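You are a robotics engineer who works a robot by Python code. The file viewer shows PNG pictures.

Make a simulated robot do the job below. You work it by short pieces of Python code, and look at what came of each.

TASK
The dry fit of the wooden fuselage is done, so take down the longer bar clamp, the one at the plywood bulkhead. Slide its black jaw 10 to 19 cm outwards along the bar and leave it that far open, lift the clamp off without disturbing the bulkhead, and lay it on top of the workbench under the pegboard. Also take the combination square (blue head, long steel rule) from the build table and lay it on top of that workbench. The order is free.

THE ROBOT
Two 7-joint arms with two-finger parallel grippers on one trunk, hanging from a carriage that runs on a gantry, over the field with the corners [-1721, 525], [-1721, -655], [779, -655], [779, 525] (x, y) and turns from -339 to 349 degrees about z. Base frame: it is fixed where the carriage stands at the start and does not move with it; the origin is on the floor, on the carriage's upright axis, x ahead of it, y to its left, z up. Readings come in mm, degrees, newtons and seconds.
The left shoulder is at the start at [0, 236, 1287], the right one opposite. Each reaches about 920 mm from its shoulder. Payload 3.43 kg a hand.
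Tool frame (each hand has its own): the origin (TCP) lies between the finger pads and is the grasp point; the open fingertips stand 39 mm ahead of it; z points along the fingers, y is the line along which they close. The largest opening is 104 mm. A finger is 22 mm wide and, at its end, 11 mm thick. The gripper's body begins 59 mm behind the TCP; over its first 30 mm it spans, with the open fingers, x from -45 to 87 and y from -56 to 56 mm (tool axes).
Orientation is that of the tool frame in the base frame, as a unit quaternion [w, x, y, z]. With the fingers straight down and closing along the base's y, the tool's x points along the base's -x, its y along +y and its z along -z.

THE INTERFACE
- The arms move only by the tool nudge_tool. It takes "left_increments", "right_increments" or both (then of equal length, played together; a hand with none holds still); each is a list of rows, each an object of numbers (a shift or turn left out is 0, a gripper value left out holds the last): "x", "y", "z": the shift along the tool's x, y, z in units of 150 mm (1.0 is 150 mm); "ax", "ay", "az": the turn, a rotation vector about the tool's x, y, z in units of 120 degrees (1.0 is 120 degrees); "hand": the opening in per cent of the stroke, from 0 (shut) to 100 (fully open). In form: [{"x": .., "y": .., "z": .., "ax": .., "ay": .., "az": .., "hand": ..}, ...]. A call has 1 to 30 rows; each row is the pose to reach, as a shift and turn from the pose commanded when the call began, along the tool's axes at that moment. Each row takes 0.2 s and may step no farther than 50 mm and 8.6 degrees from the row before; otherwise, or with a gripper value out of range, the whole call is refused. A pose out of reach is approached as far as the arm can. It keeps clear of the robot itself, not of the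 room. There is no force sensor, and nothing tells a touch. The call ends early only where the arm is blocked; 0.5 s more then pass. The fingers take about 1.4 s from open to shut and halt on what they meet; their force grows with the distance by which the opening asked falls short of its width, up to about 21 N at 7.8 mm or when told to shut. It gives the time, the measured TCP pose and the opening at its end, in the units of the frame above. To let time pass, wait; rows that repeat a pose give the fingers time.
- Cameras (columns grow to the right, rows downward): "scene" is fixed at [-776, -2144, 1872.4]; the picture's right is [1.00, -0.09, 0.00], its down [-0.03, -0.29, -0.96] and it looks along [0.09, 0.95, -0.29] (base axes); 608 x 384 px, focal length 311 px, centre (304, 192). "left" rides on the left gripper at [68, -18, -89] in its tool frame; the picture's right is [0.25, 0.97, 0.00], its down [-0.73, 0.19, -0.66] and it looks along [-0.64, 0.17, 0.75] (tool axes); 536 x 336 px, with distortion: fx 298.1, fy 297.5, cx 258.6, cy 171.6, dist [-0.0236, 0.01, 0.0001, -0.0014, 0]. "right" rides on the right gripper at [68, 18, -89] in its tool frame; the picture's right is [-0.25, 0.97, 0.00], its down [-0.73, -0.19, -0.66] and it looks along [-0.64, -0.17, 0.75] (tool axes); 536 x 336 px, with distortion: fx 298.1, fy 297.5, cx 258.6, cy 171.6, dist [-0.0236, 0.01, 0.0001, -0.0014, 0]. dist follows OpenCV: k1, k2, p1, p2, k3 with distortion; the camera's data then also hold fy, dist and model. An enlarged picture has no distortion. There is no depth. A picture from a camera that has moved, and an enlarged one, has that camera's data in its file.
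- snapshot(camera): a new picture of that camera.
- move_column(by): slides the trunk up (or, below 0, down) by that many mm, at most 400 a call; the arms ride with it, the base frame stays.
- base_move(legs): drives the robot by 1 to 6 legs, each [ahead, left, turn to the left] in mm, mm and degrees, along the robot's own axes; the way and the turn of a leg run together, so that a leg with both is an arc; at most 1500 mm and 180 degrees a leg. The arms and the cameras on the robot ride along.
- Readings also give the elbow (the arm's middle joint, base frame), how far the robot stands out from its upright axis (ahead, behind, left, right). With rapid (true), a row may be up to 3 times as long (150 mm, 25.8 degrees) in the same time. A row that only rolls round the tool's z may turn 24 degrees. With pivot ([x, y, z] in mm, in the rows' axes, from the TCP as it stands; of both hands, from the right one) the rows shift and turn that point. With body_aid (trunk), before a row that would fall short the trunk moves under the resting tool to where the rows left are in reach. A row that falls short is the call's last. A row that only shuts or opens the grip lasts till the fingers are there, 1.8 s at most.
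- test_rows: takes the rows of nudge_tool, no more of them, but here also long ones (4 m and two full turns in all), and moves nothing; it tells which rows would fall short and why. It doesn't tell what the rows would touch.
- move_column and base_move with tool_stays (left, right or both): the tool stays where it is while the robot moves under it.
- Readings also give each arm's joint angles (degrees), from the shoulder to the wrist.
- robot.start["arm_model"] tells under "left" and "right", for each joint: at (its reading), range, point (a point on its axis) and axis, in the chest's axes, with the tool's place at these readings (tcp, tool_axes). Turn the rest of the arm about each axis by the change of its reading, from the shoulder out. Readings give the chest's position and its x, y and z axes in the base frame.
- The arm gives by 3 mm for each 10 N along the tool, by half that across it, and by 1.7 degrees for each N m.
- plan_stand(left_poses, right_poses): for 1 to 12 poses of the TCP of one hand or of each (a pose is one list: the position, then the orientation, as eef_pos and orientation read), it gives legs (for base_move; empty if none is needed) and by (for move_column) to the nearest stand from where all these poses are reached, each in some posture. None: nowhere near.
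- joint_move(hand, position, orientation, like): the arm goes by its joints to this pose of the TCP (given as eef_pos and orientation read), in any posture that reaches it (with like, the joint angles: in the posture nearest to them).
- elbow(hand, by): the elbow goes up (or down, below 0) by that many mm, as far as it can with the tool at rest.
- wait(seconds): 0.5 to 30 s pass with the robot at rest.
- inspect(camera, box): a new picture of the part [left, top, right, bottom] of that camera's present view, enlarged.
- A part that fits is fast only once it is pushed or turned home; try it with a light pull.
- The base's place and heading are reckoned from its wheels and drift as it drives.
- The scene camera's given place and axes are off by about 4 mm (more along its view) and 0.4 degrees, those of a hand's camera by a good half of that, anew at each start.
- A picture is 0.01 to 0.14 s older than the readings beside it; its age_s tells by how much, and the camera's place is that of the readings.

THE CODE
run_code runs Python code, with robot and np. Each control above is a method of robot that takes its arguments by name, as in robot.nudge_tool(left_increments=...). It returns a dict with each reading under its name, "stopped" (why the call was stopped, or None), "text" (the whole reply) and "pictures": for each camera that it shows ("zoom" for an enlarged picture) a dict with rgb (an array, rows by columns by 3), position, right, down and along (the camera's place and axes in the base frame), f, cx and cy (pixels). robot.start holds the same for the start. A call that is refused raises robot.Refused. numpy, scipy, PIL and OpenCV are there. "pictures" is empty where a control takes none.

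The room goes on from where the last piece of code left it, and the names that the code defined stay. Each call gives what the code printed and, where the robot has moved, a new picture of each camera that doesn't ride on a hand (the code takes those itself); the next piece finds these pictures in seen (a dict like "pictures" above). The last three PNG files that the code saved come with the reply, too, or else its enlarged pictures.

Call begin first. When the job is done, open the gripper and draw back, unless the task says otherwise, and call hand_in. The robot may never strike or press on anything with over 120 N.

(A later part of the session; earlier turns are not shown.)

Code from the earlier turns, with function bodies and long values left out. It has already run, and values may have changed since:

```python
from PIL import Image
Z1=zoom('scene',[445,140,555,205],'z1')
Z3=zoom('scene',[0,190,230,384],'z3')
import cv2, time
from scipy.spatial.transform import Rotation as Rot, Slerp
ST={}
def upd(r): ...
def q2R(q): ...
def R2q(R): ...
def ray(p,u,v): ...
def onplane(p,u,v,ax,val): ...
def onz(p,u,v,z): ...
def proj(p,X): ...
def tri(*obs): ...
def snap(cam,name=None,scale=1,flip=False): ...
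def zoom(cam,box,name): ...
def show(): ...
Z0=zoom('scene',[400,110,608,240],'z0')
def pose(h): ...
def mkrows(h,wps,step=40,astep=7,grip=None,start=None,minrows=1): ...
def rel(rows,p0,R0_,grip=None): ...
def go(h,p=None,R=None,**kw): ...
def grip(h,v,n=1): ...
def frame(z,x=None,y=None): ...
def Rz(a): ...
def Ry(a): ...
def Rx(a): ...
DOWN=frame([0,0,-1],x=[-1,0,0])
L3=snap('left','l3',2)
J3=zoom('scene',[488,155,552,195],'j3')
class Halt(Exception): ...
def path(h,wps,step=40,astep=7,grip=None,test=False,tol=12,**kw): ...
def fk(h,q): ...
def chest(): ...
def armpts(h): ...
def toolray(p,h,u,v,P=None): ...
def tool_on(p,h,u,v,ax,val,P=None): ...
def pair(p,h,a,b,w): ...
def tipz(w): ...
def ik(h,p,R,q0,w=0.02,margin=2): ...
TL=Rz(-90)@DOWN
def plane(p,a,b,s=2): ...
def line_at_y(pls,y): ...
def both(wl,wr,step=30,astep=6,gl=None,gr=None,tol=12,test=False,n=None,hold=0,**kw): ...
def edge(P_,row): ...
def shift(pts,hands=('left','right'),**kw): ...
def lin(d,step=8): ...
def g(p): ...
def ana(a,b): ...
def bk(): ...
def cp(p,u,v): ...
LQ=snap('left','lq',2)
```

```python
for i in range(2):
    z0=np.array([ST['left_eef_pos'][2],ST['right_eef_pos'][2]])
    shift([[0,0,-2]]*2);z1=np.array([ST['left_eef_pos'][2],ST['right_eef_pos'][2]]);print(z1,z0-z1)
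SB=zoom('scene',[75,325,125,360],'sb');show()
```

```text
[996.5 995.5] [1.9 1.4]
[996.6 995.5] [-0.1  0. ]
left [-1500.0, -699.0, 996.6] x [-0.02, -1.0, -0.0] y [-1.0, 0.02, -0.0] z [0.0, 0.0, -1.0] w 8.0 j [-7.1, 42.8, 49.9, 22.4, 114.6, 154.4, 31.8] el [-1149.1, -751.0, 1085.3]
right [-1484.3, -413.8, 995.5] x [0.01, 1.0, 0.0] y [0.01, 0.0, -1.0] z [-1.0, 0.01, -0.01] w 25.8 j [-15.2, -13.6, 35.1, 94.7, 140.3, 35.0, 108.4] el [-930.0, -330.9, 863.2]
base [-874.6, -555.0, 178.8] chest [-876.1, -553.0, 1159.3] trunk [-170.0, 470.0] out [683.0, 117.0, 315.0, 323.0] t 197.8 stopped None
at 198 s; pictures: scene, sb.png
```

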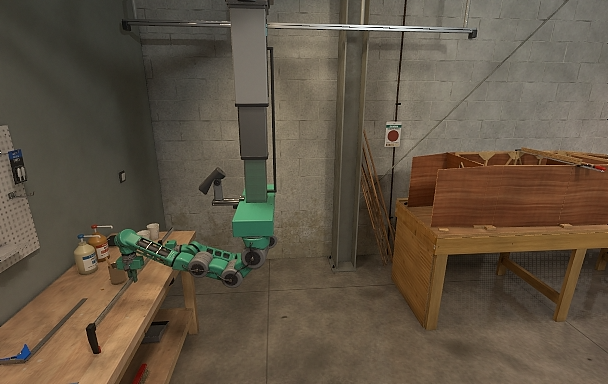

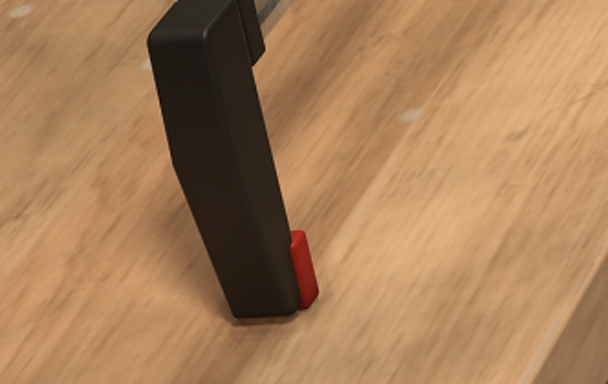

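```python
BARL=pose('left')[0].copy()
shift([[0,0,1.5]])
grip('left',36)
shift(lin([0,0,60],15),hands=('left',));show()
H=Rz(179.4);SL=H@Ry(-90)@TL
wps=[([-1455,-685,1075],H@Ry(-25)@TL),([-1410,-680,1055],H@Ry(-55)@TL),([-1410,-680,997],SL)]
path('left',wps+[([-1487,-680,997],SL)],test=True)
```

```text
left [-1499.5, -699.4, 1057.0] x [-0.02, -1.0, -0.0] y [-1.0, 0.02, -0.0] z [0.0, 0.0, -1.0] w 37.8 j [-7.1, 50.3, 54.6, 12.2, 109.0, 160.6, 26.2] el [-1148.3, -749.5, 1133.4]
right [-1486.9, -413.9, 995.8] x [0.01, 1.0, -0.0] y [0.01, -0.0, -1.0] z [-1.0, 0.01, -0.01] w 25.8 j [-15.0, -13.6, 35.0, 94.5, 140.6, 34.6, 108.5] el [-925.1, -327.4, 866.2]
base [-874.7, -555.0, 178.8] chest [-878.1, -553.0, 1159.5] trunk [-170.0, 470.0] out [681.0, 115.0, 315.0, 323.0] t 201.2 stopped None
16 rows: every row is in reach
at 201 s; pictures: scene
```

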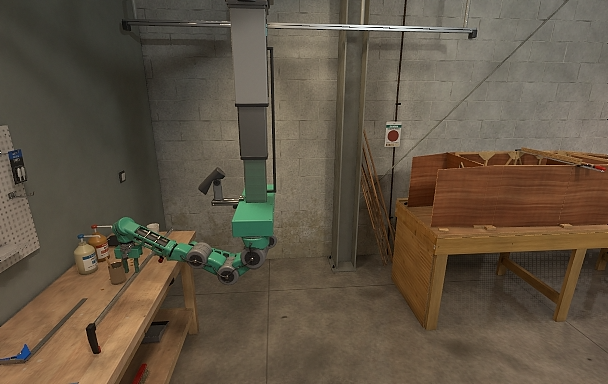

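```python
path('left',wps[:2],astep=6,grip=58)
path('left',wps[2:],astep=5,step=20)
go('left',[-1450,-680,996.5],SL,step=15);show()
LR=snap('left','lr',2);RR_=snap('right','rr',1)
```

```text
left [-1450.5, -681.8, 997.7] x [-0.0, -1.0, -0.0] y [0.0, -0.0, 1.0] z [-1.0, 0.0, 0.0] w 59.9 j [-15.6, -21.4, 35.7, 102.9, 137.8, 36.6, 109.4] el [-896.9, -783.6, 858.4]
right [-1486.8, -413.9, 995.8] x [0.01, 1.0, -0.0] y [0.01, -0.0, -1.0] z [-1.0, 0.01, -0.01] w 25.8 j [-15.1, -14.2, 36.6, 93.7, 140.3, 34.8, 108.6] el [-928.3, -328.0, 866.0]
base [-874.7, -555.0, 178.8] chest [-878.6, -553.6, 1155.9] trunk [-170.0, 470.0] out [637.0, 136.0, 323.0, 323.0] t 206.7 stopped None
at 207 s; pictures: scene, lr.png, rr.png
```

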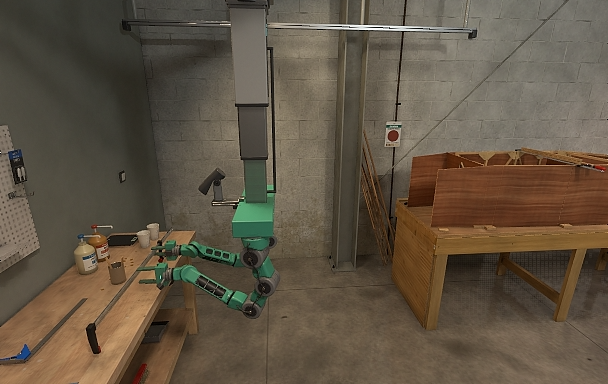

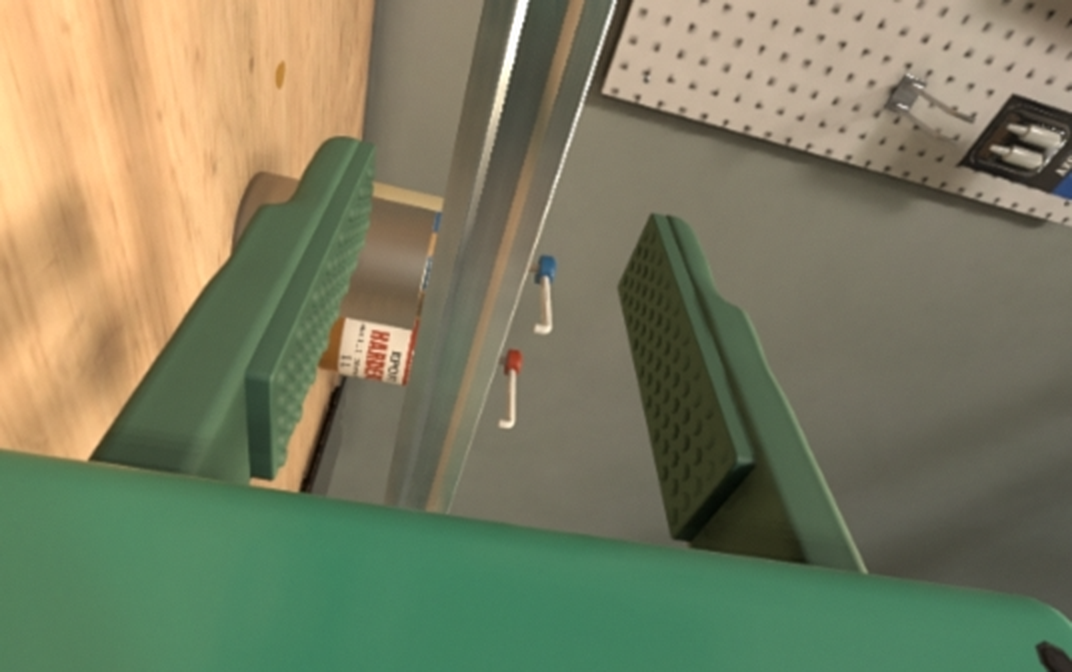

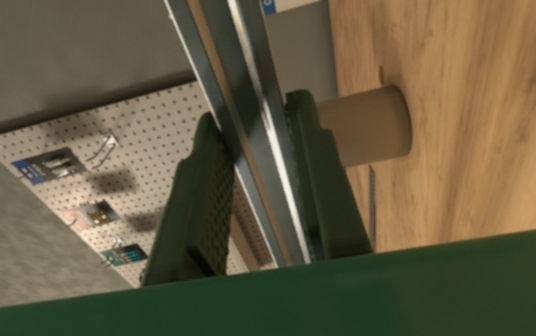

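```python
P,R=pose('left')
for u,v in [(484,0),(617,0),(440,220),(545,220),(387,505),(447,512)]:
    X=onplane(LR,u/2,v/2,0,-1496);print(X,R.T@(X-P))
print(pair(LR,'left',(375,145),(651,214),59.9))
```

```text
[-1496.   -722.8   979.7] [ 41.2 -18.   45.3]
[-1496.   -729.5  1005.3] [47.9  7.6 45.3]
[-1496.   -671.6   979.7] [-10.  -18.1  45.5]
[-1496.   -678.3  1005.3] [-3.3  7.6 45.5]
[-1496.   -541.4   980.9] [-140.2  -17.    46.2]
[-1496.   -542.6  1004.6] [-138.9    6.7   46.2]
(array([ 13.6, -33.6,  28.2]), array([13.2, 26.3, 28.2]))
at 207 s; pictures: none, as the robot has not moved
```

```python
go('left',[-1487,-681,995.5],SL,step=10,grip=45);print(ST['left_eef_pos'])
grip('left',0);show()
LS=snap('left','ls',2);RS_=snap('right','rs',2)
```

```text
[-1487.3, -679.8, 994.3]
left [-1487.3, -679.4, 994.8] x [-0.01, -1.0, 0.0] y [0.0, 0.0, 1.0] z [-1.0, 0.01, -0.0] w 26.0 j [-14.0, -14.7, 35.3, 95.8, 141.0, 34.4, 108.0] el [-929.0, -775.0, 860.6]
right [-1486.8, -413.9, 995.8] x [0.01, 1.0, -0.0] y [0.01, -0.0, -1.0] z [-1.0, 0.01, -0.01] w 25.8 j [-15.1, -14.2, 36.6, 93.7, 140.3, 34.8, 108.7] el [-928.3, -328.0, 866.0]
base [-874.7, -555.0, 178.8] chest [-878.7, -553.5, 1155.9] trunk [-170.0, 470.0] out [637.0, 117.0, 322.0, 323.0] t 209.1 stopped None
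at 209 s; pictures: scene, ls.png, rs.png
```

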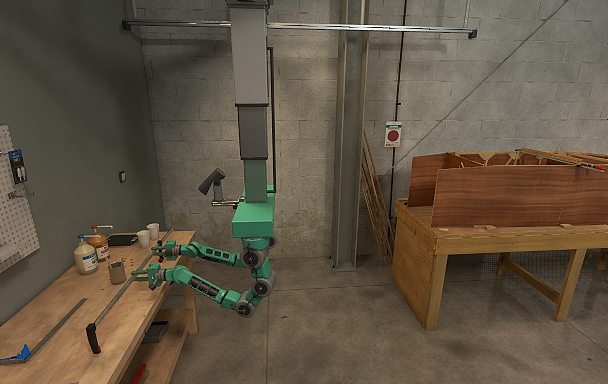

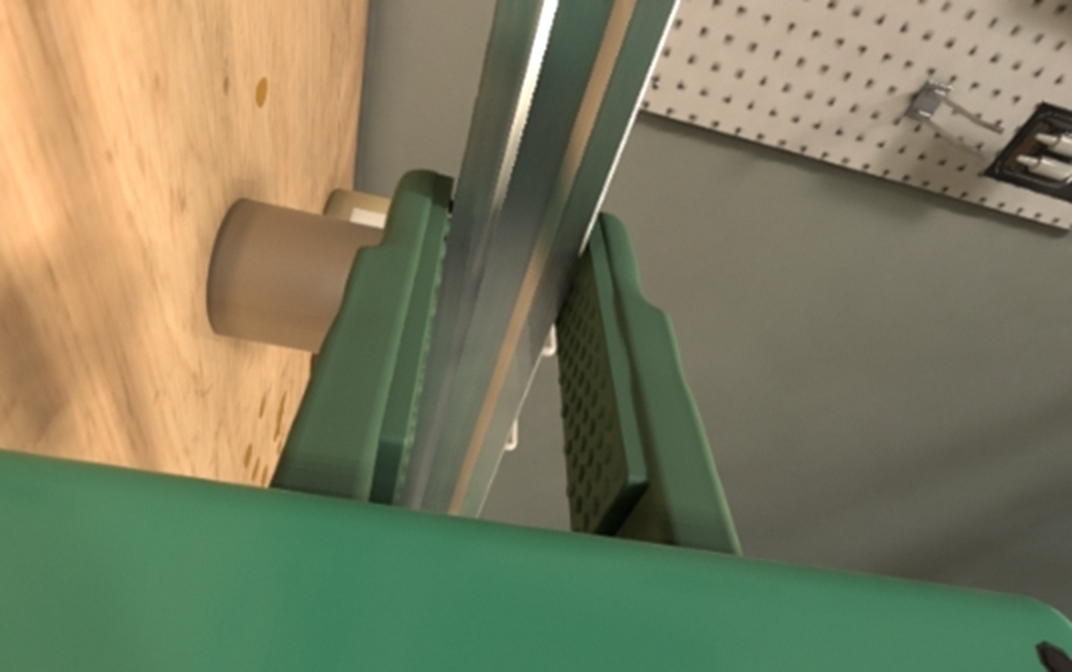

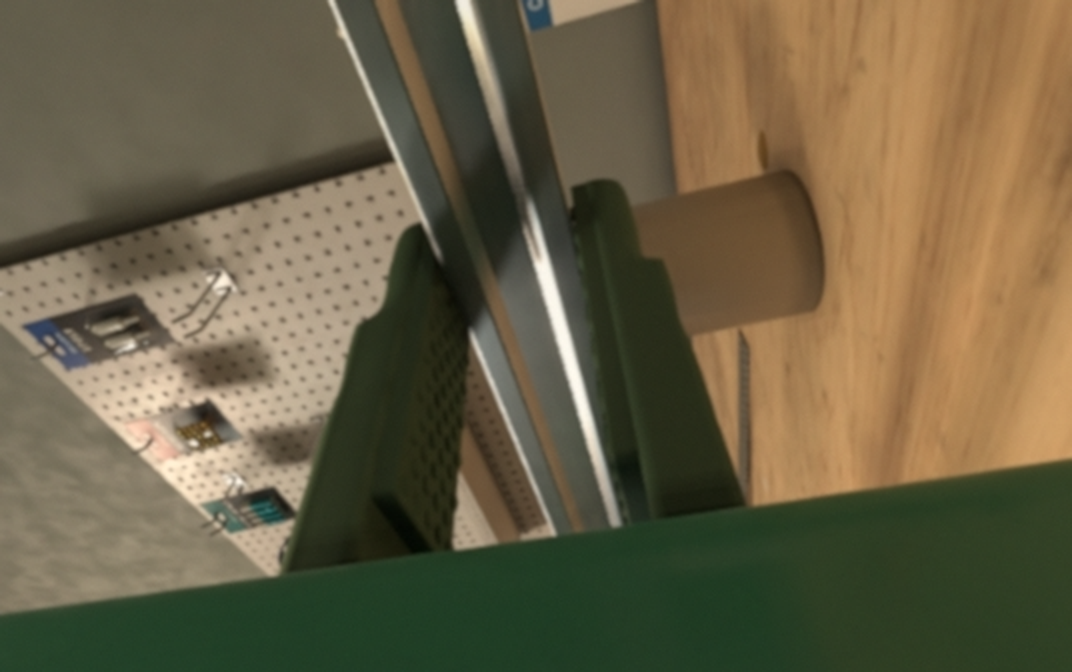

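```python
(pl0,Rl0),(pr0,Rr0)=pose('left'),pose('right')
bl=pl0+Rl0[:,2]*13;br=pr0+Rr0[:,2]*13
axis=(bl-br);axis[2]=0;axis/=np.linalg.norm(axis);mid=(bl+br)/2;print(axis,mid)
def rollpose(a,lift=9):
    Q=Rot.from_rotvec(axis*np.radians(a)).as_matrix();s=np.sin(np.radians(a));c=np.cos(np.radians(a))
    m=np.array([mid[0]-48*s,mid[1],880+115.5*c+17*s+lift])
    return (m+Q@(pl0-mid),Q@Rl0),(m+Q@(pr0-mid),Q@Rr0)
print(rollpose(90)[0])
def rollrows(angs,start):
    ps=[rollpose(*a) if isinstance(a,tuple) else rollpose(a) for a in angs]
    return dict(left_increments=rel([p[0] for p in ps],*start[0]),right_increments=rel([p[1] for p in ps],*start[1]))
print(robot.test_rows(**rollrows([(0,4),(0,9)]+list(range(4,91,4))+[90],((pl0,Rl0),(pr0,Rr0))))['text'])
```

```text
[-0. -1.  0.] [-1500.   -546.5   995.3]
(array([-1547.8,  -679.4,   919. ]), array([[-0., -1.,  0.],
       [-1.,  0.,  0.],
       [-0.,  0., -1.]]))
every row is in reach
at 209 s; pictures: scene
```

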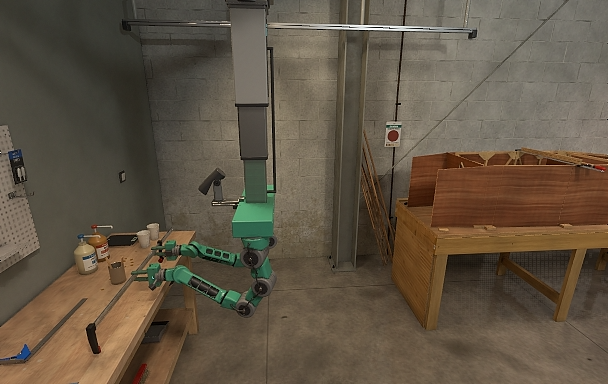

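```python
r=upd(robot.nudge_tool(**rollrows([(0,4),(0,9)]+list(range(3,46,3)),((pl0,Rl0),(pr0,Rr0)))));show()
LT=snap('left','lt',1);RT=snap('right','rt',1)
SA=zoom('scene',[60,230,200,370],'sa')
```

```text
left [-1522.5, -680.1, 989.8] x [-0.01, -1.0, -0.01] y [-0.71, -0.0, 0.7] z [-0.7, 0.01, -0.71] w 26.0 j [-11.2, 8.1, 51.0, 68.1, 140.9, 100.1, 69.0] el [-1059.5, -751.2, 944.6]
right [-1523.6, -414.0, 989.7] x [0.01, 1.0, 0.01] y [0.71, -0.0, -0.7] z [-0.7, 0.01, -0.71] w 25.8 j [-12.2, 9.2, 51.7, 65.3, 141.4, 99.0, 68.8] el [-1055.8, -351.1, 950.6]
base [-874.7, -555.0, 178.8] chest [-875.5, -553.2, 1155.5] trunk [-170.0, 470.0] out [683.0, 94.0, 319.0, 320.0] t 213.0 stopped None
at 213 s; pictures: scene, lt.png, rt.png, sa.png
```

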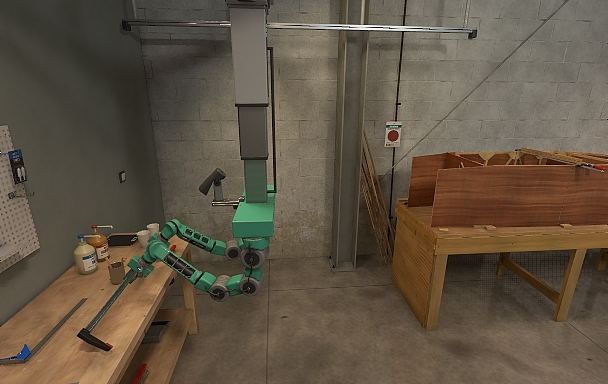

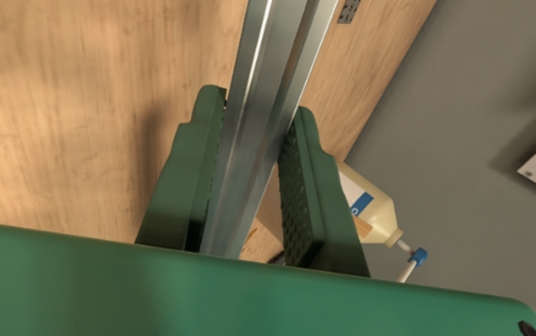

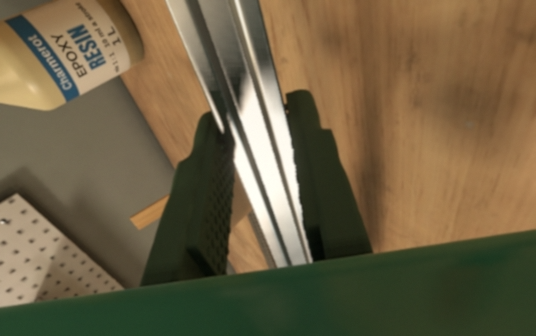

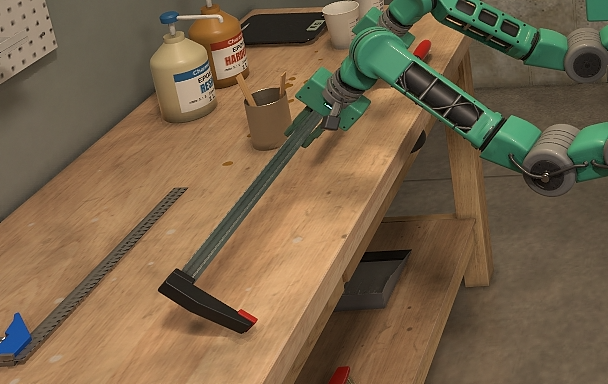

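```python
r=upd(robot.nudge_tool(**rollrows(list(range(48,88,3))+[88,88],rollpose(45))));show()
LT=snap('left','lt',2);RT=snap('right','rt',2)
SA=zoom('scene',[60,230,200,370],'sa')
```

```text
left [-1544.8, -681.5, 922.5] x [-0.0, -1.0, -0.01] y [-1.0, -0.0, 0.03] z [-0.03, 0.01, -1.0] w 26.2 j [-8.1, 52.0, 31.6, 21.2, 133.8, 128.9, 52.8] el [-1168.4, -740.9, 1075.0]
right [-1546.0, -415.0, 919.8] x [0.0, 1.0, 0.01] y [1.0, -0.0, -0.04] z [-0.04, 0.01, -1.0] w 26.6 j [-9.6, 55.7, 28.9, 18.4, 134.6, 125.8, 54.1] el [-1168.9, -363.3, 1083.9]
base [-874.7, -555.0, 178.8] chest [-875.7, -553.2, 1155.5] trunk [-170.0, 470.0] out [724.0, 94.0, 316.0, 318.0] t 216.7 stopped None
at 217 s; pictures: scene, lt.png, rt.png, sa.png
```

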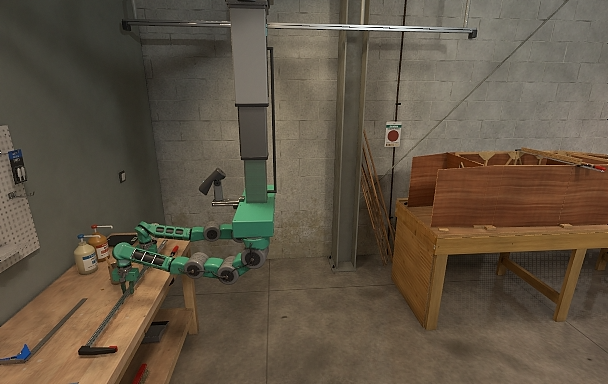

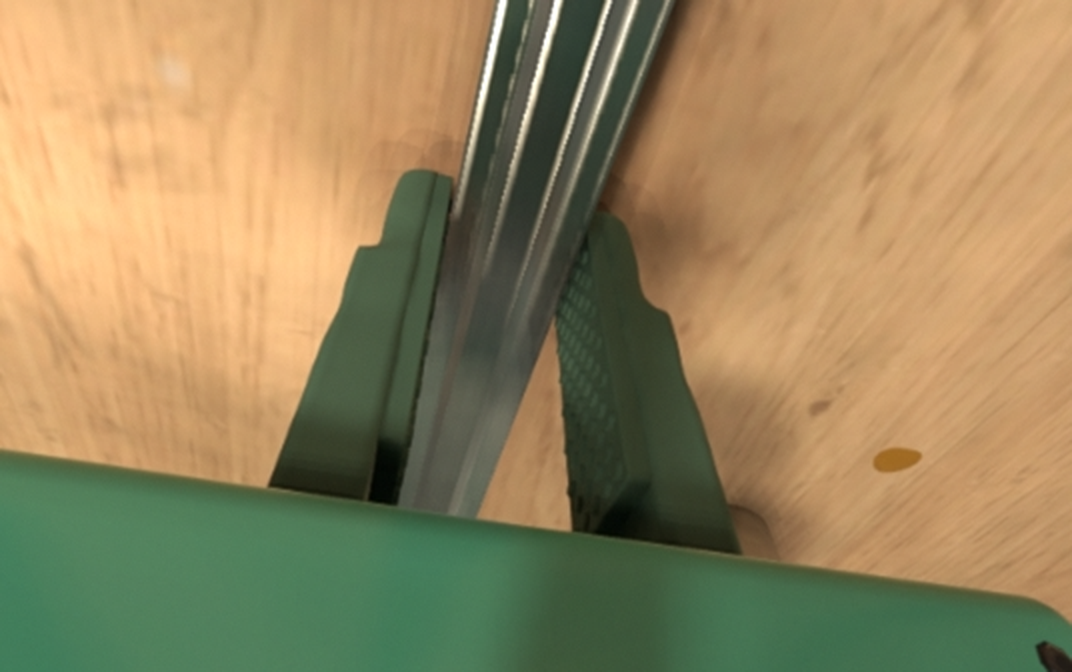

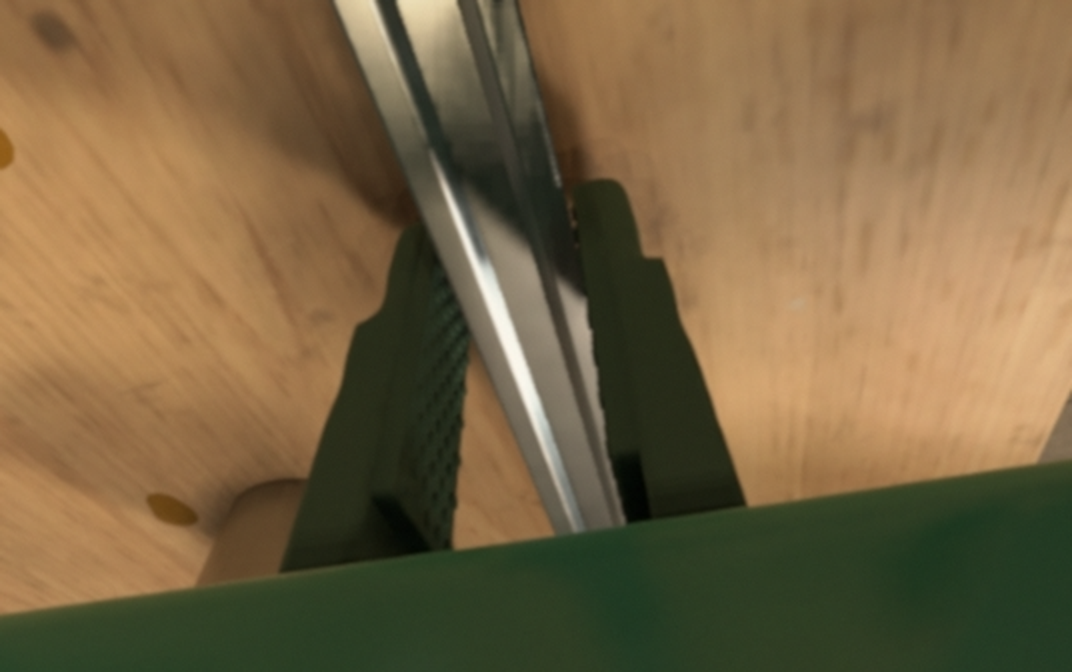

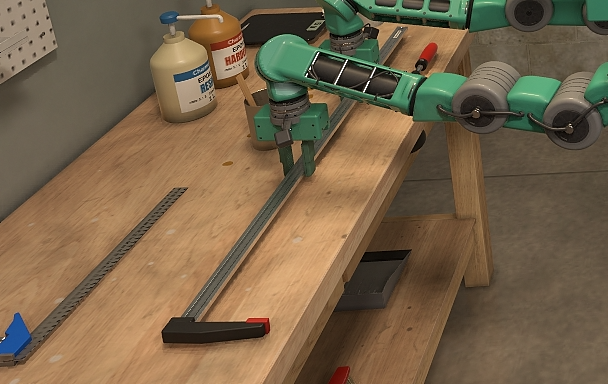

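```python
shift([[-5,0,-2],[-10,0,-5],[-10,0,-9]]);print(ST['left_eef_pos'],ST['right_eef_pos'])
for i in range(5):
    z0=np.array([ST['left_eef_pos'][2],ST['right_eef_pos'][2]])
    shift([[0,0,-2.5]]*2);z1=np.array([ST['left_eef_pos'][2],ST['right_eef_pos'][2]]);print(z1,z0-z1)
    if (z0-z1).max()<1.3 or z1.max()<906: break
show()
```

```text
[-1555.1, -680.5, 913.9] [-1556.2, -414.0, 910.3]
[911.4 908.4] [2.5 1.9]
[910.3 908.2] [1.1 0.2]
left [-1555.6, -679.7, 910.3] x [-0.0, -1.0, -0.01] y [-1.0, -0.0, 0.03] z [-0.03, 0.01, -1.0] w 26.1 j [-8.0, 57.5, 24.7, 19.7, 136.2, 125.1, 55.1] el [-1178.9, -740.9, 1085.6]
right [-1556.3, -414.3, 908.2] x [0.0, 1.0, 0.01] y [1.0, 0.0, -0.02] z [-0.02, 0.01, -1.0] w 26.0 j [-9.4, 62.5, 20.1, 16.8, 137.4, 121.7, 56.4] el [-1177.3, -361.4, 1099.9]
base [-874.7, -555.0, 178.8] chest [-875.7, -552.7, 1157.3] trunk [-170.0, 470.0] out [736.0, 94.0, 316.0, 318.0] t 218.9 stopped None
at 219 s; pictures: scene
```

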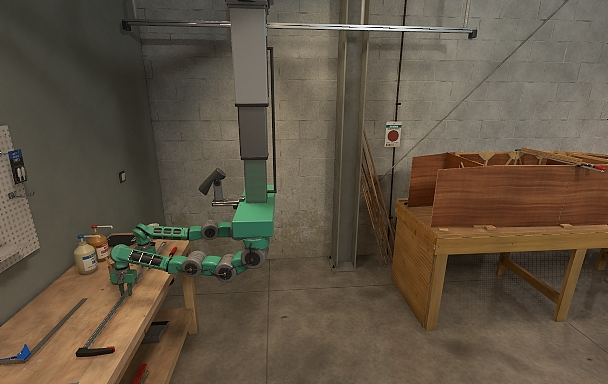

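```python
rows=[{'z':-1/150},{'hand':26,'z':-1.5/150},{'hand':30,'z':-2.5/150},{'hand':34,'z':-4/150},{'hand':40,'z':-5/150},{'hand':40,'z':-5/150},{'hand':40,'z':-5/150},{'hand':40,'z':-5/150}]
upd(robot.nudge_tool(left_increments=rows,right_increments=rows));print(ST['left_width'],ST['right_width'])
shift(lin([0,0,40],10))
upd(robot.move_column(by=200));show()
LU=snap('left','lu',1);RU=snap('right','ru',1)
SA=zoom('scene',[0,200,230,384],'sa')
```

```text
41.2 42.0
left [-1557.7, -681.0, 1153.4] x [-0.0, -1.0, -0.01] y [-1.0, -0.0, 0.04] z [-0.04, 0.01, -1.0] w 41.2 j [-7.9, 59.9, 28.4, 16.3, 134.3, 128.3, 53.0] el [-1179.1, -743.3, 1309.9]
right [-1554.6, -414.1, 1149.3] x [0.01, 1.0, 0.0] y [1.0, -0.01, -0.03] z [-0.03, 0.0, -1.0] w 42.0 j [-9.3, 63.7, 22.7, 16.8, 134.3, 127.4, 53.1] el [-1179.7, -363.4, 1316.5]
base [-874.7, -555.0, 178.8] chest [-877.2, -553.3, 1360.2] trunk [-375.0, 265.0] out [736.0, 94.0, 316.0, 317.0] t 225.7 stopped None
at 226 s; pictures: scene, lu.png, ru.png, sa.png
```

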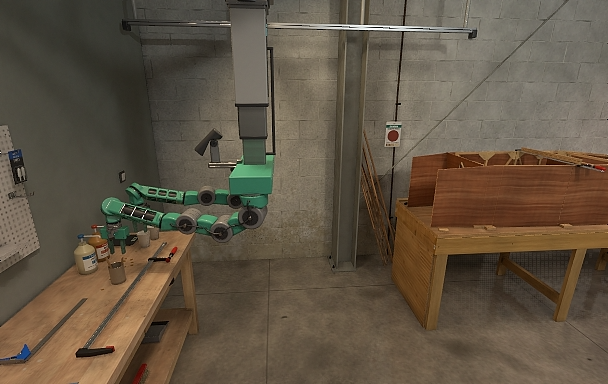

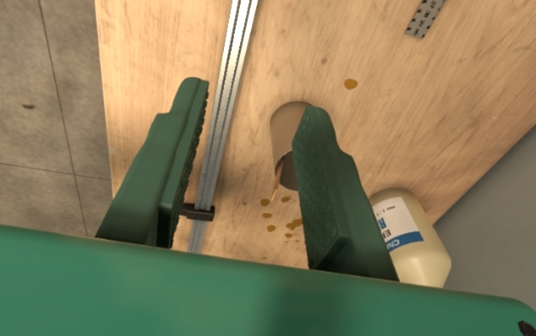

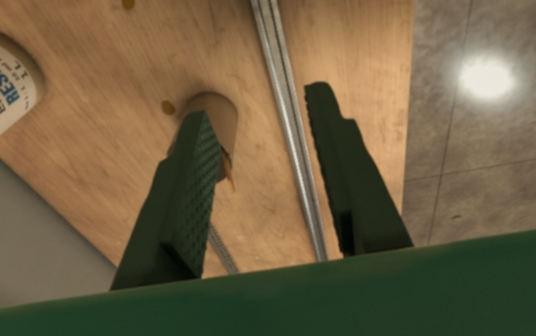

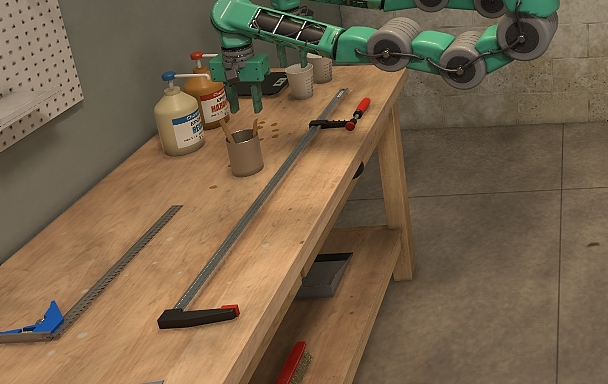

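```python
upd(robot.move_column(by=250))
upd(robot.base_move(legs=[[-280,0,0]]))
both((None,None),(None,None),gl=100,gr=100,n=1,hold=6)
SA=zoom('scene',[135,232,195,270],'sa')
SB=zoom('scene',[65,330,125,368],'sb')
Z3n=zoom('scene',[0,190,230,384],'z3n')
Image.fromarray(ana(Z3,Z3n)).resize((1216,768),Image.LANCZOS).save('a3.png')
Image.fromarray(np.hstack([SA['rgb'],SB['rgb']])).save('cmp.png');show()
```

```text
left [-1271.1, -687.1, 1404.4] x [-0.0, -1.0, -0.01] y [-1.0, -0.0, 0.04] z [-0.04, 0.01, -1.0] w 104.1 j [-7.9, 60.7, 28.5, 15.3, 134.4, 128.1, 53.1] el [-893.7, -746.9, 1560.3]
right [-1269.4, -420.0, 1399.8] x [0.01, 1.0, 0.0] y [1.0, -0.01, -0.03] z [-0.03, 0.0, -1.0] w 104.1 j [-9.2, 64.9, 22.6, 15.5, 134.7, 126.8, 53.4] el [-892.2, -366.1, 1567.9]
base [-591.0, -555.2, 179.0] chest [-589.0, -558.4, 1604.6] trunk [-619.0, 21.0] out [748.0, 94.0, 316.0, 317.0] t 236.1 stopped None
at 236 s; pictures: scene, z3n.png, a3.png, cmp.png
```

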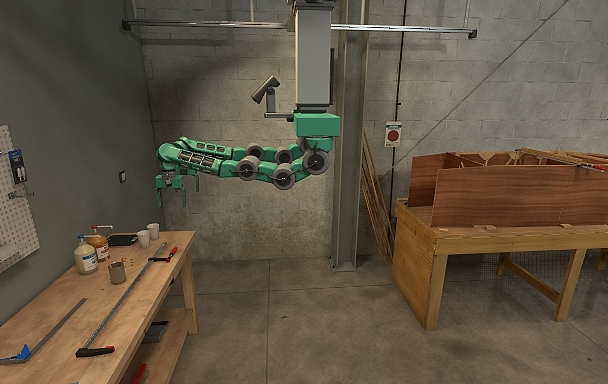

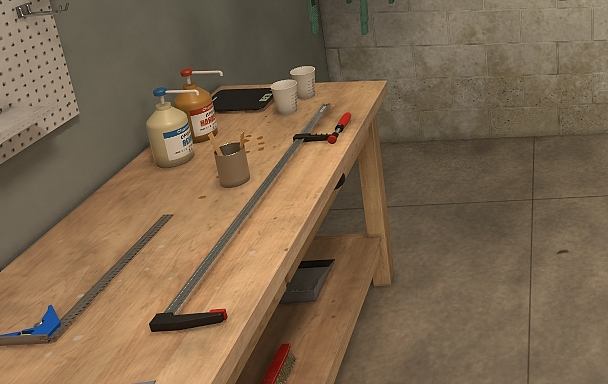

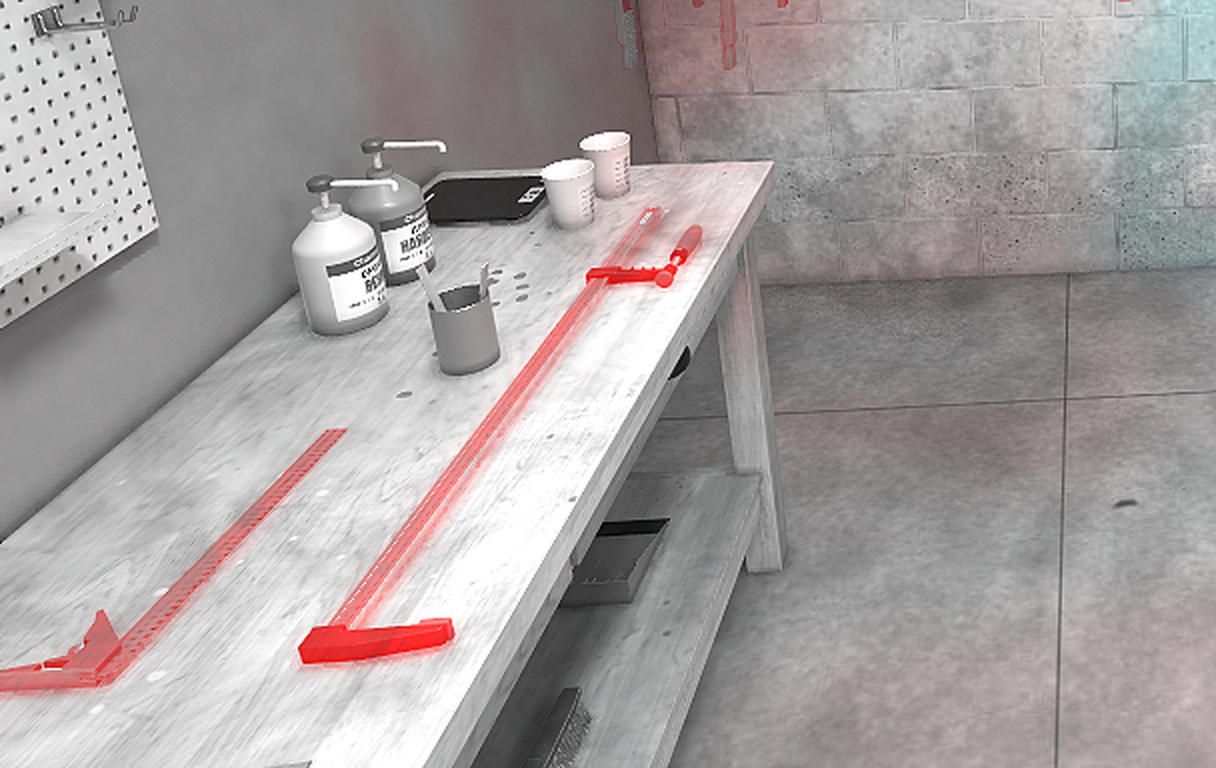

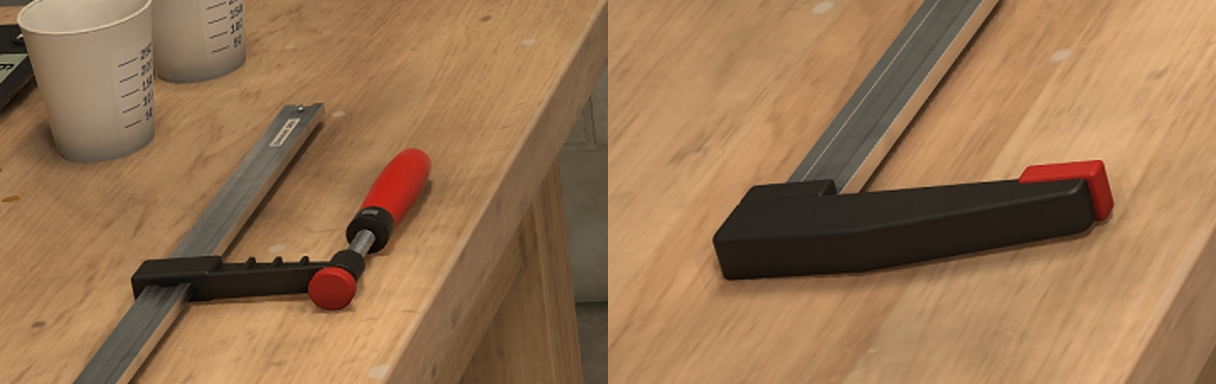

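```python
e=onz(SA,303,104,899);j=onz(SA,188,257,905);f=onz(SB,140,238,905);print(e,j,f,'end-jaw',np.linalg.norm((e-j)[:2]),'length',np.linalg.norm((e-f)[:2]))
print('start: end-jaw',np.linalg.norm((onplane(J3,543,212,0,901)-onplane(J3,150,73,0,901))[:2]))
c,C=chest();H=Rz(ST['robot x, y, heading'][2])
path('left',[(c+C@[600,236,-120],H@Rz(-45)@Ry(-12)@DOWN),(c+C@[600,236,-100],H@Ry(-12)@DOWN)])
path('right',[(c+C@[560,-260,-140],H@Rz(45)@Ry(-20)@DOWN),(c+C@[560,-260,-100],H@Ry(-25)@DOWN)])
upd(robot.base_move(legs=[[0,0,90],[-620,0,0],[0,0,91],[450,0,0]]));show()
LV=snap('left','lv',2);RV=snap('right','rv',2)
```

```text
[-1554.1   -90.6   899. ] [-1550.5  -315.9   905. ] [-1564.5 -1081.3   905. ] end-jaw 225.2735643751849 length 990.7198427248234
start: end-jaw 370.62896071652176
left [479.4, 280.1, 1505.5] x [-0.98, 0.01, -0.21] y [0.01, 1.0, -0.0] z [0.21, -0.0, -0.98] w 104.1 j [0.0, 24.8, 66.7, 34.7, 116.8, 151.7, 116.9] el [105.7, 281.6, 1522.9]
right [432.1, -215.8, 1505.4] x [-0.91, 0.01, -0.42] y [0.01, 1.0, 0.0] z [0.42, -0.0, -0.91] w 104.1 j [3.0, 9.4, 59.7, 69.1, 119.9, 149.6, 116.3] el [62.3, -196.9, 1446.9]
base [-122.2, 51.2, -1.2] chest [-123.8, 51.5, 1626.6] trunk [-641.0, -1.0] out [630.0, 94.0, 307.0, 326.0] t 256.4 stopped None
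at 256 s; pictures: scene, lv.png, rv.png
```

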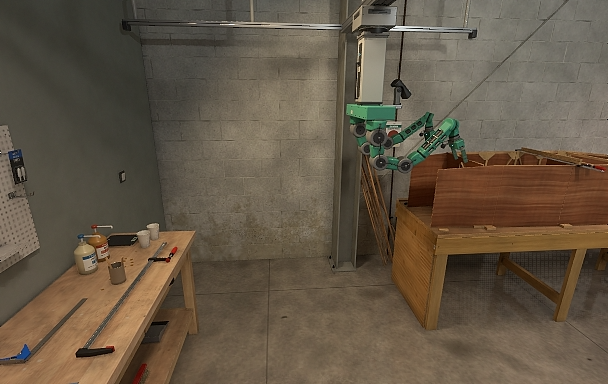

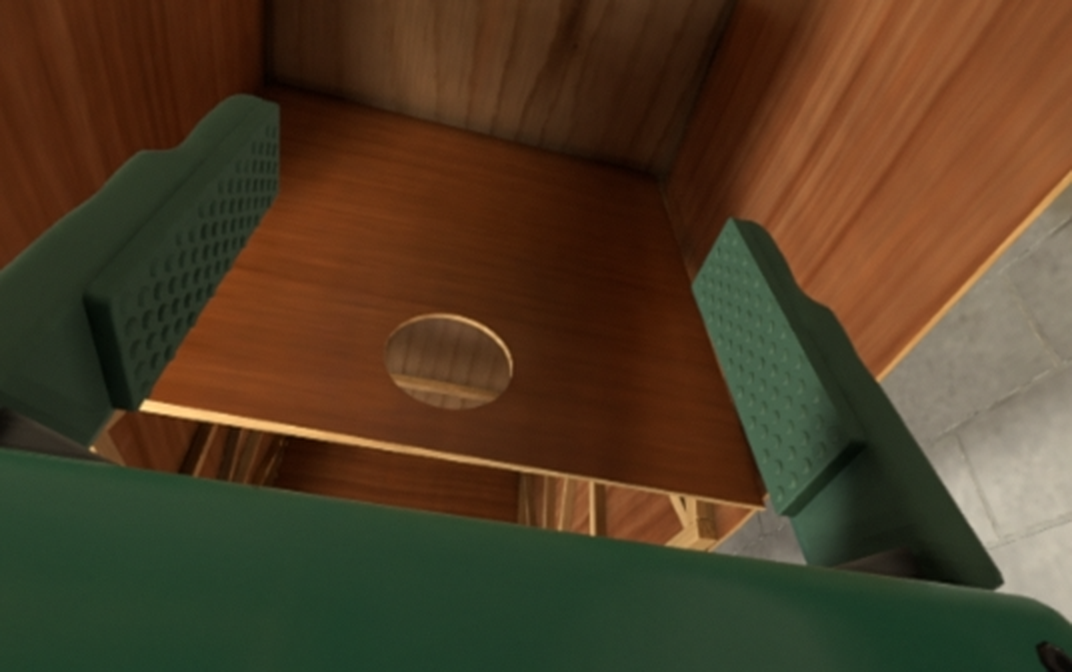

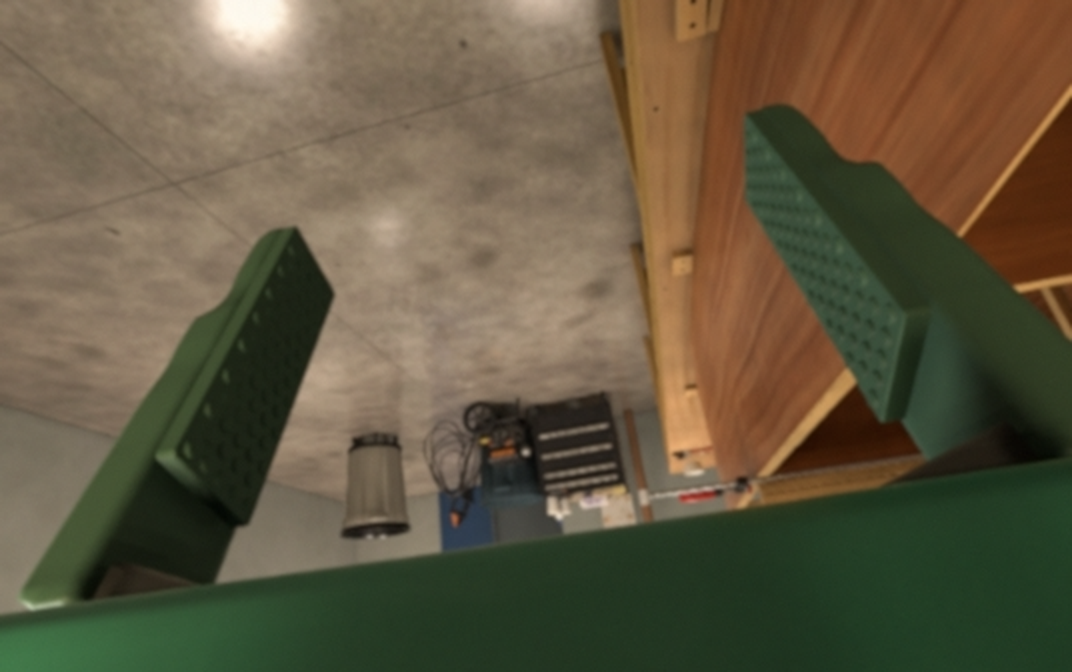

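```python
print('foot now',onz(LV,272/2,84/2,875),onz(LV,659/2,181/2,875))
print('foot start',onz(L3,291/2,3/2,875),onz(L3,634/2,95/2,875))
Z1n=zoom('scene',[445,140,555,205],'z1n')
print('far top now',tri((LV,763/2,508/2),(Z1n,9,79)),'start',tri((L3,655/2,363/2),(Z1,30,77)))
for nm,p,u,v in (('near start',Z1,240,147),('near now',Z1n,215,149)): print(nm,onplane(p,u,v,1,12))
Z0n=zoom('scene',[400,110,608,240],'z0n')
Image.fromarray(ana(Z0,Z0n)).resize((1216,768),Image.LANCZOS).save('a0.png')
# sub-pixel shifts of the sides
def sh(a,b,box):
    x0,y0,x1,y1=box;A=g(a)[y0:y1,x0:x1];B=g(b)[y0:y1,x0:x1]
    return np.round(cv2.phaseCorrelate(A,B,cv2.createHanningWindow(A.shape[::-1],cv2.CV_64F))[0],2).tolist()
for nm,box in dict(wall=(250,0,420,50),fargusset=(180,70,290,125),fargusset2=(340,70,420,135),nearface=(20,190,200,330),nearface2=(420,260,600,380),neartop=(0,165,90,200)).items(): print(nm,sh(Z1,Z1n,box))
```

```text
foot now [866.   16.2 875. ] [871.1 547.1 875. ]
foot start [873.9   9.8 875. ] [870.2 546.6 875. ]
far top now (array([ 794.2,  553.8, 1384.1]), [2.0, 2.0]) start (array([ 824.4,  544.6, 1387.7]), [1.1, 1.1])
near start [ 821.    12.  1382.2]
near now [ 785.3   12.  1380.2]
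wall [-0.04, 0.08]
fargusset [-0.53, 0.27]
fargusset2 [-0.08, 0.05]
nearface [1.58, 0.91]
nearface2 [0.69, 0.15]
neartop [0.35, 0.81]
at 256 s; pictures: z1n.png, z0n.png, a0.png
```

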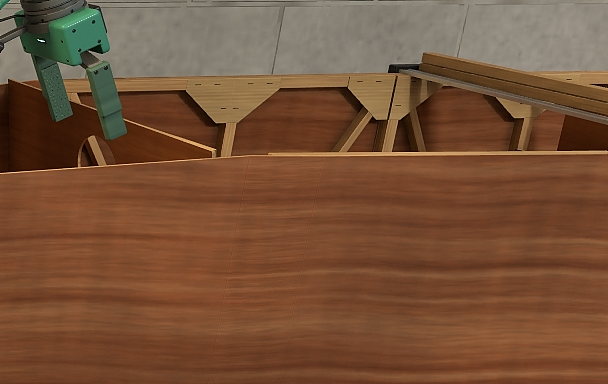

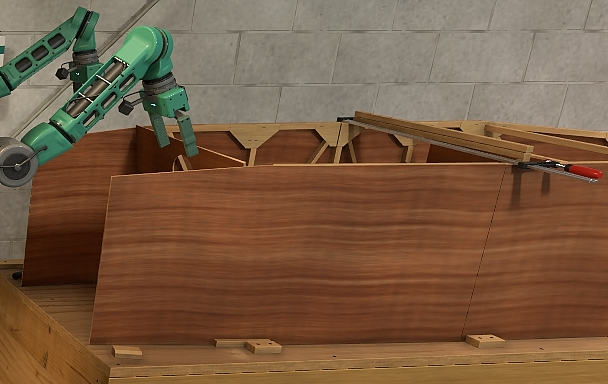

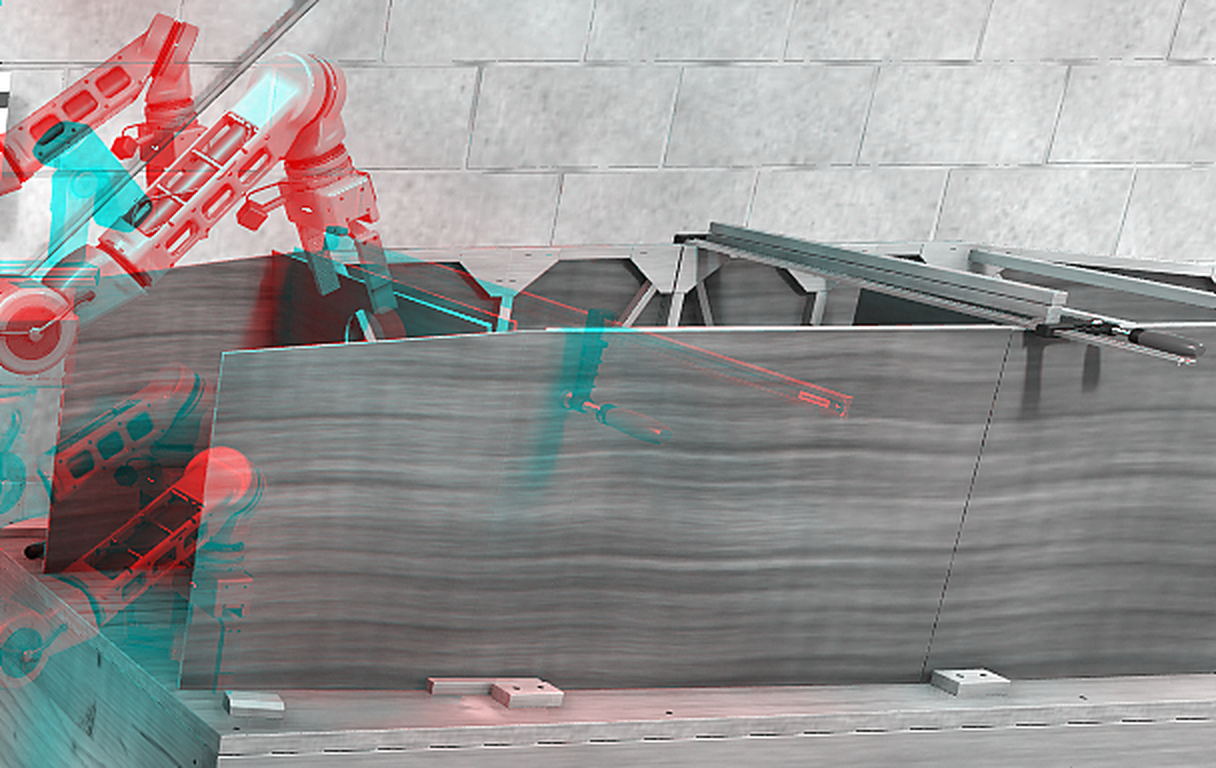

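```python
upd(robot.base_move(legs=[[-450,0,0]]))
upd(robot.wait(seconds=3));show()
Z1m=zoom('scene',[445,140,555,205],'z1m')
Z3m=zoom('scene',[0,190,230,384],'z3m')
print('bulkhead change',sh(Z1n,Z1m,(150,125,230,165)),'bench change',sh(Z3n,Z3m,(0,100,400,380)))
```

```text
left [27.7, 287.5, 1505.9] x [-0.98, 0.01, -0.21] y [0.01, 1.0, -0.0] z [0.21, -0.0, -0.98] w 104.1 j [0.0, 24.8, 66.7, 34.7, 116.8, 151.7, 116.9] el [-342.7, 288.4, 1525.0]
right [-18.4, -207.5, 1505.3] x [-0.91, 0.01, -0.42] y [0.01, 1.0, -0.0] z [0.42, -0.0, -0.91] w 104.1 j [3.0, 9.4, 59.7, 69.1, 119.9, 149.6, 116.3] el [-384.5, -191.2, 1445.8]
base [-577.6, 59.8, -0.4] chest [-575.2, 58.2, 1627.9] trunk [-641.0, -1.0] out [629.0, 94.0, 307.0, 326.0] t 262.2 stopped None
bulkhead change [-0.22, 0.01] bench change [0.01, 0.01]
at 262 s; pictures: scene, z1m.png, z3m.png
```

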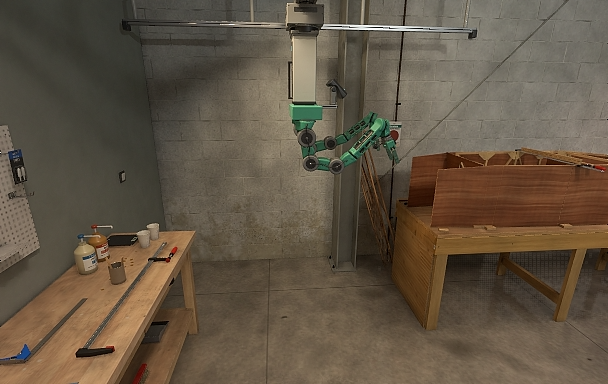

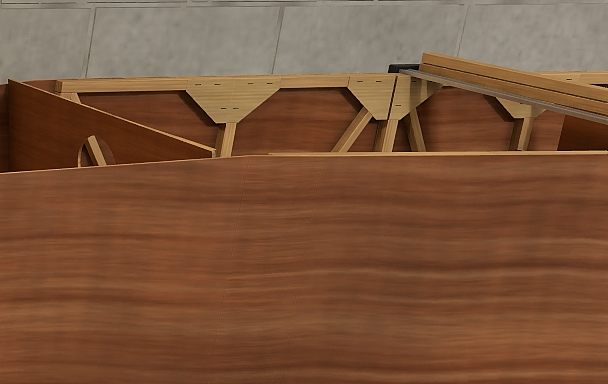

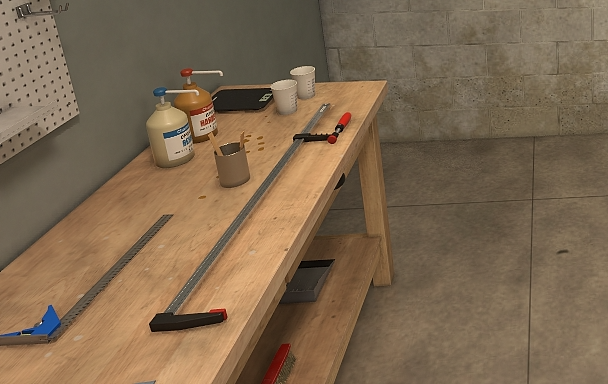

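Request:
hand_in()

```text
Handed in.
```

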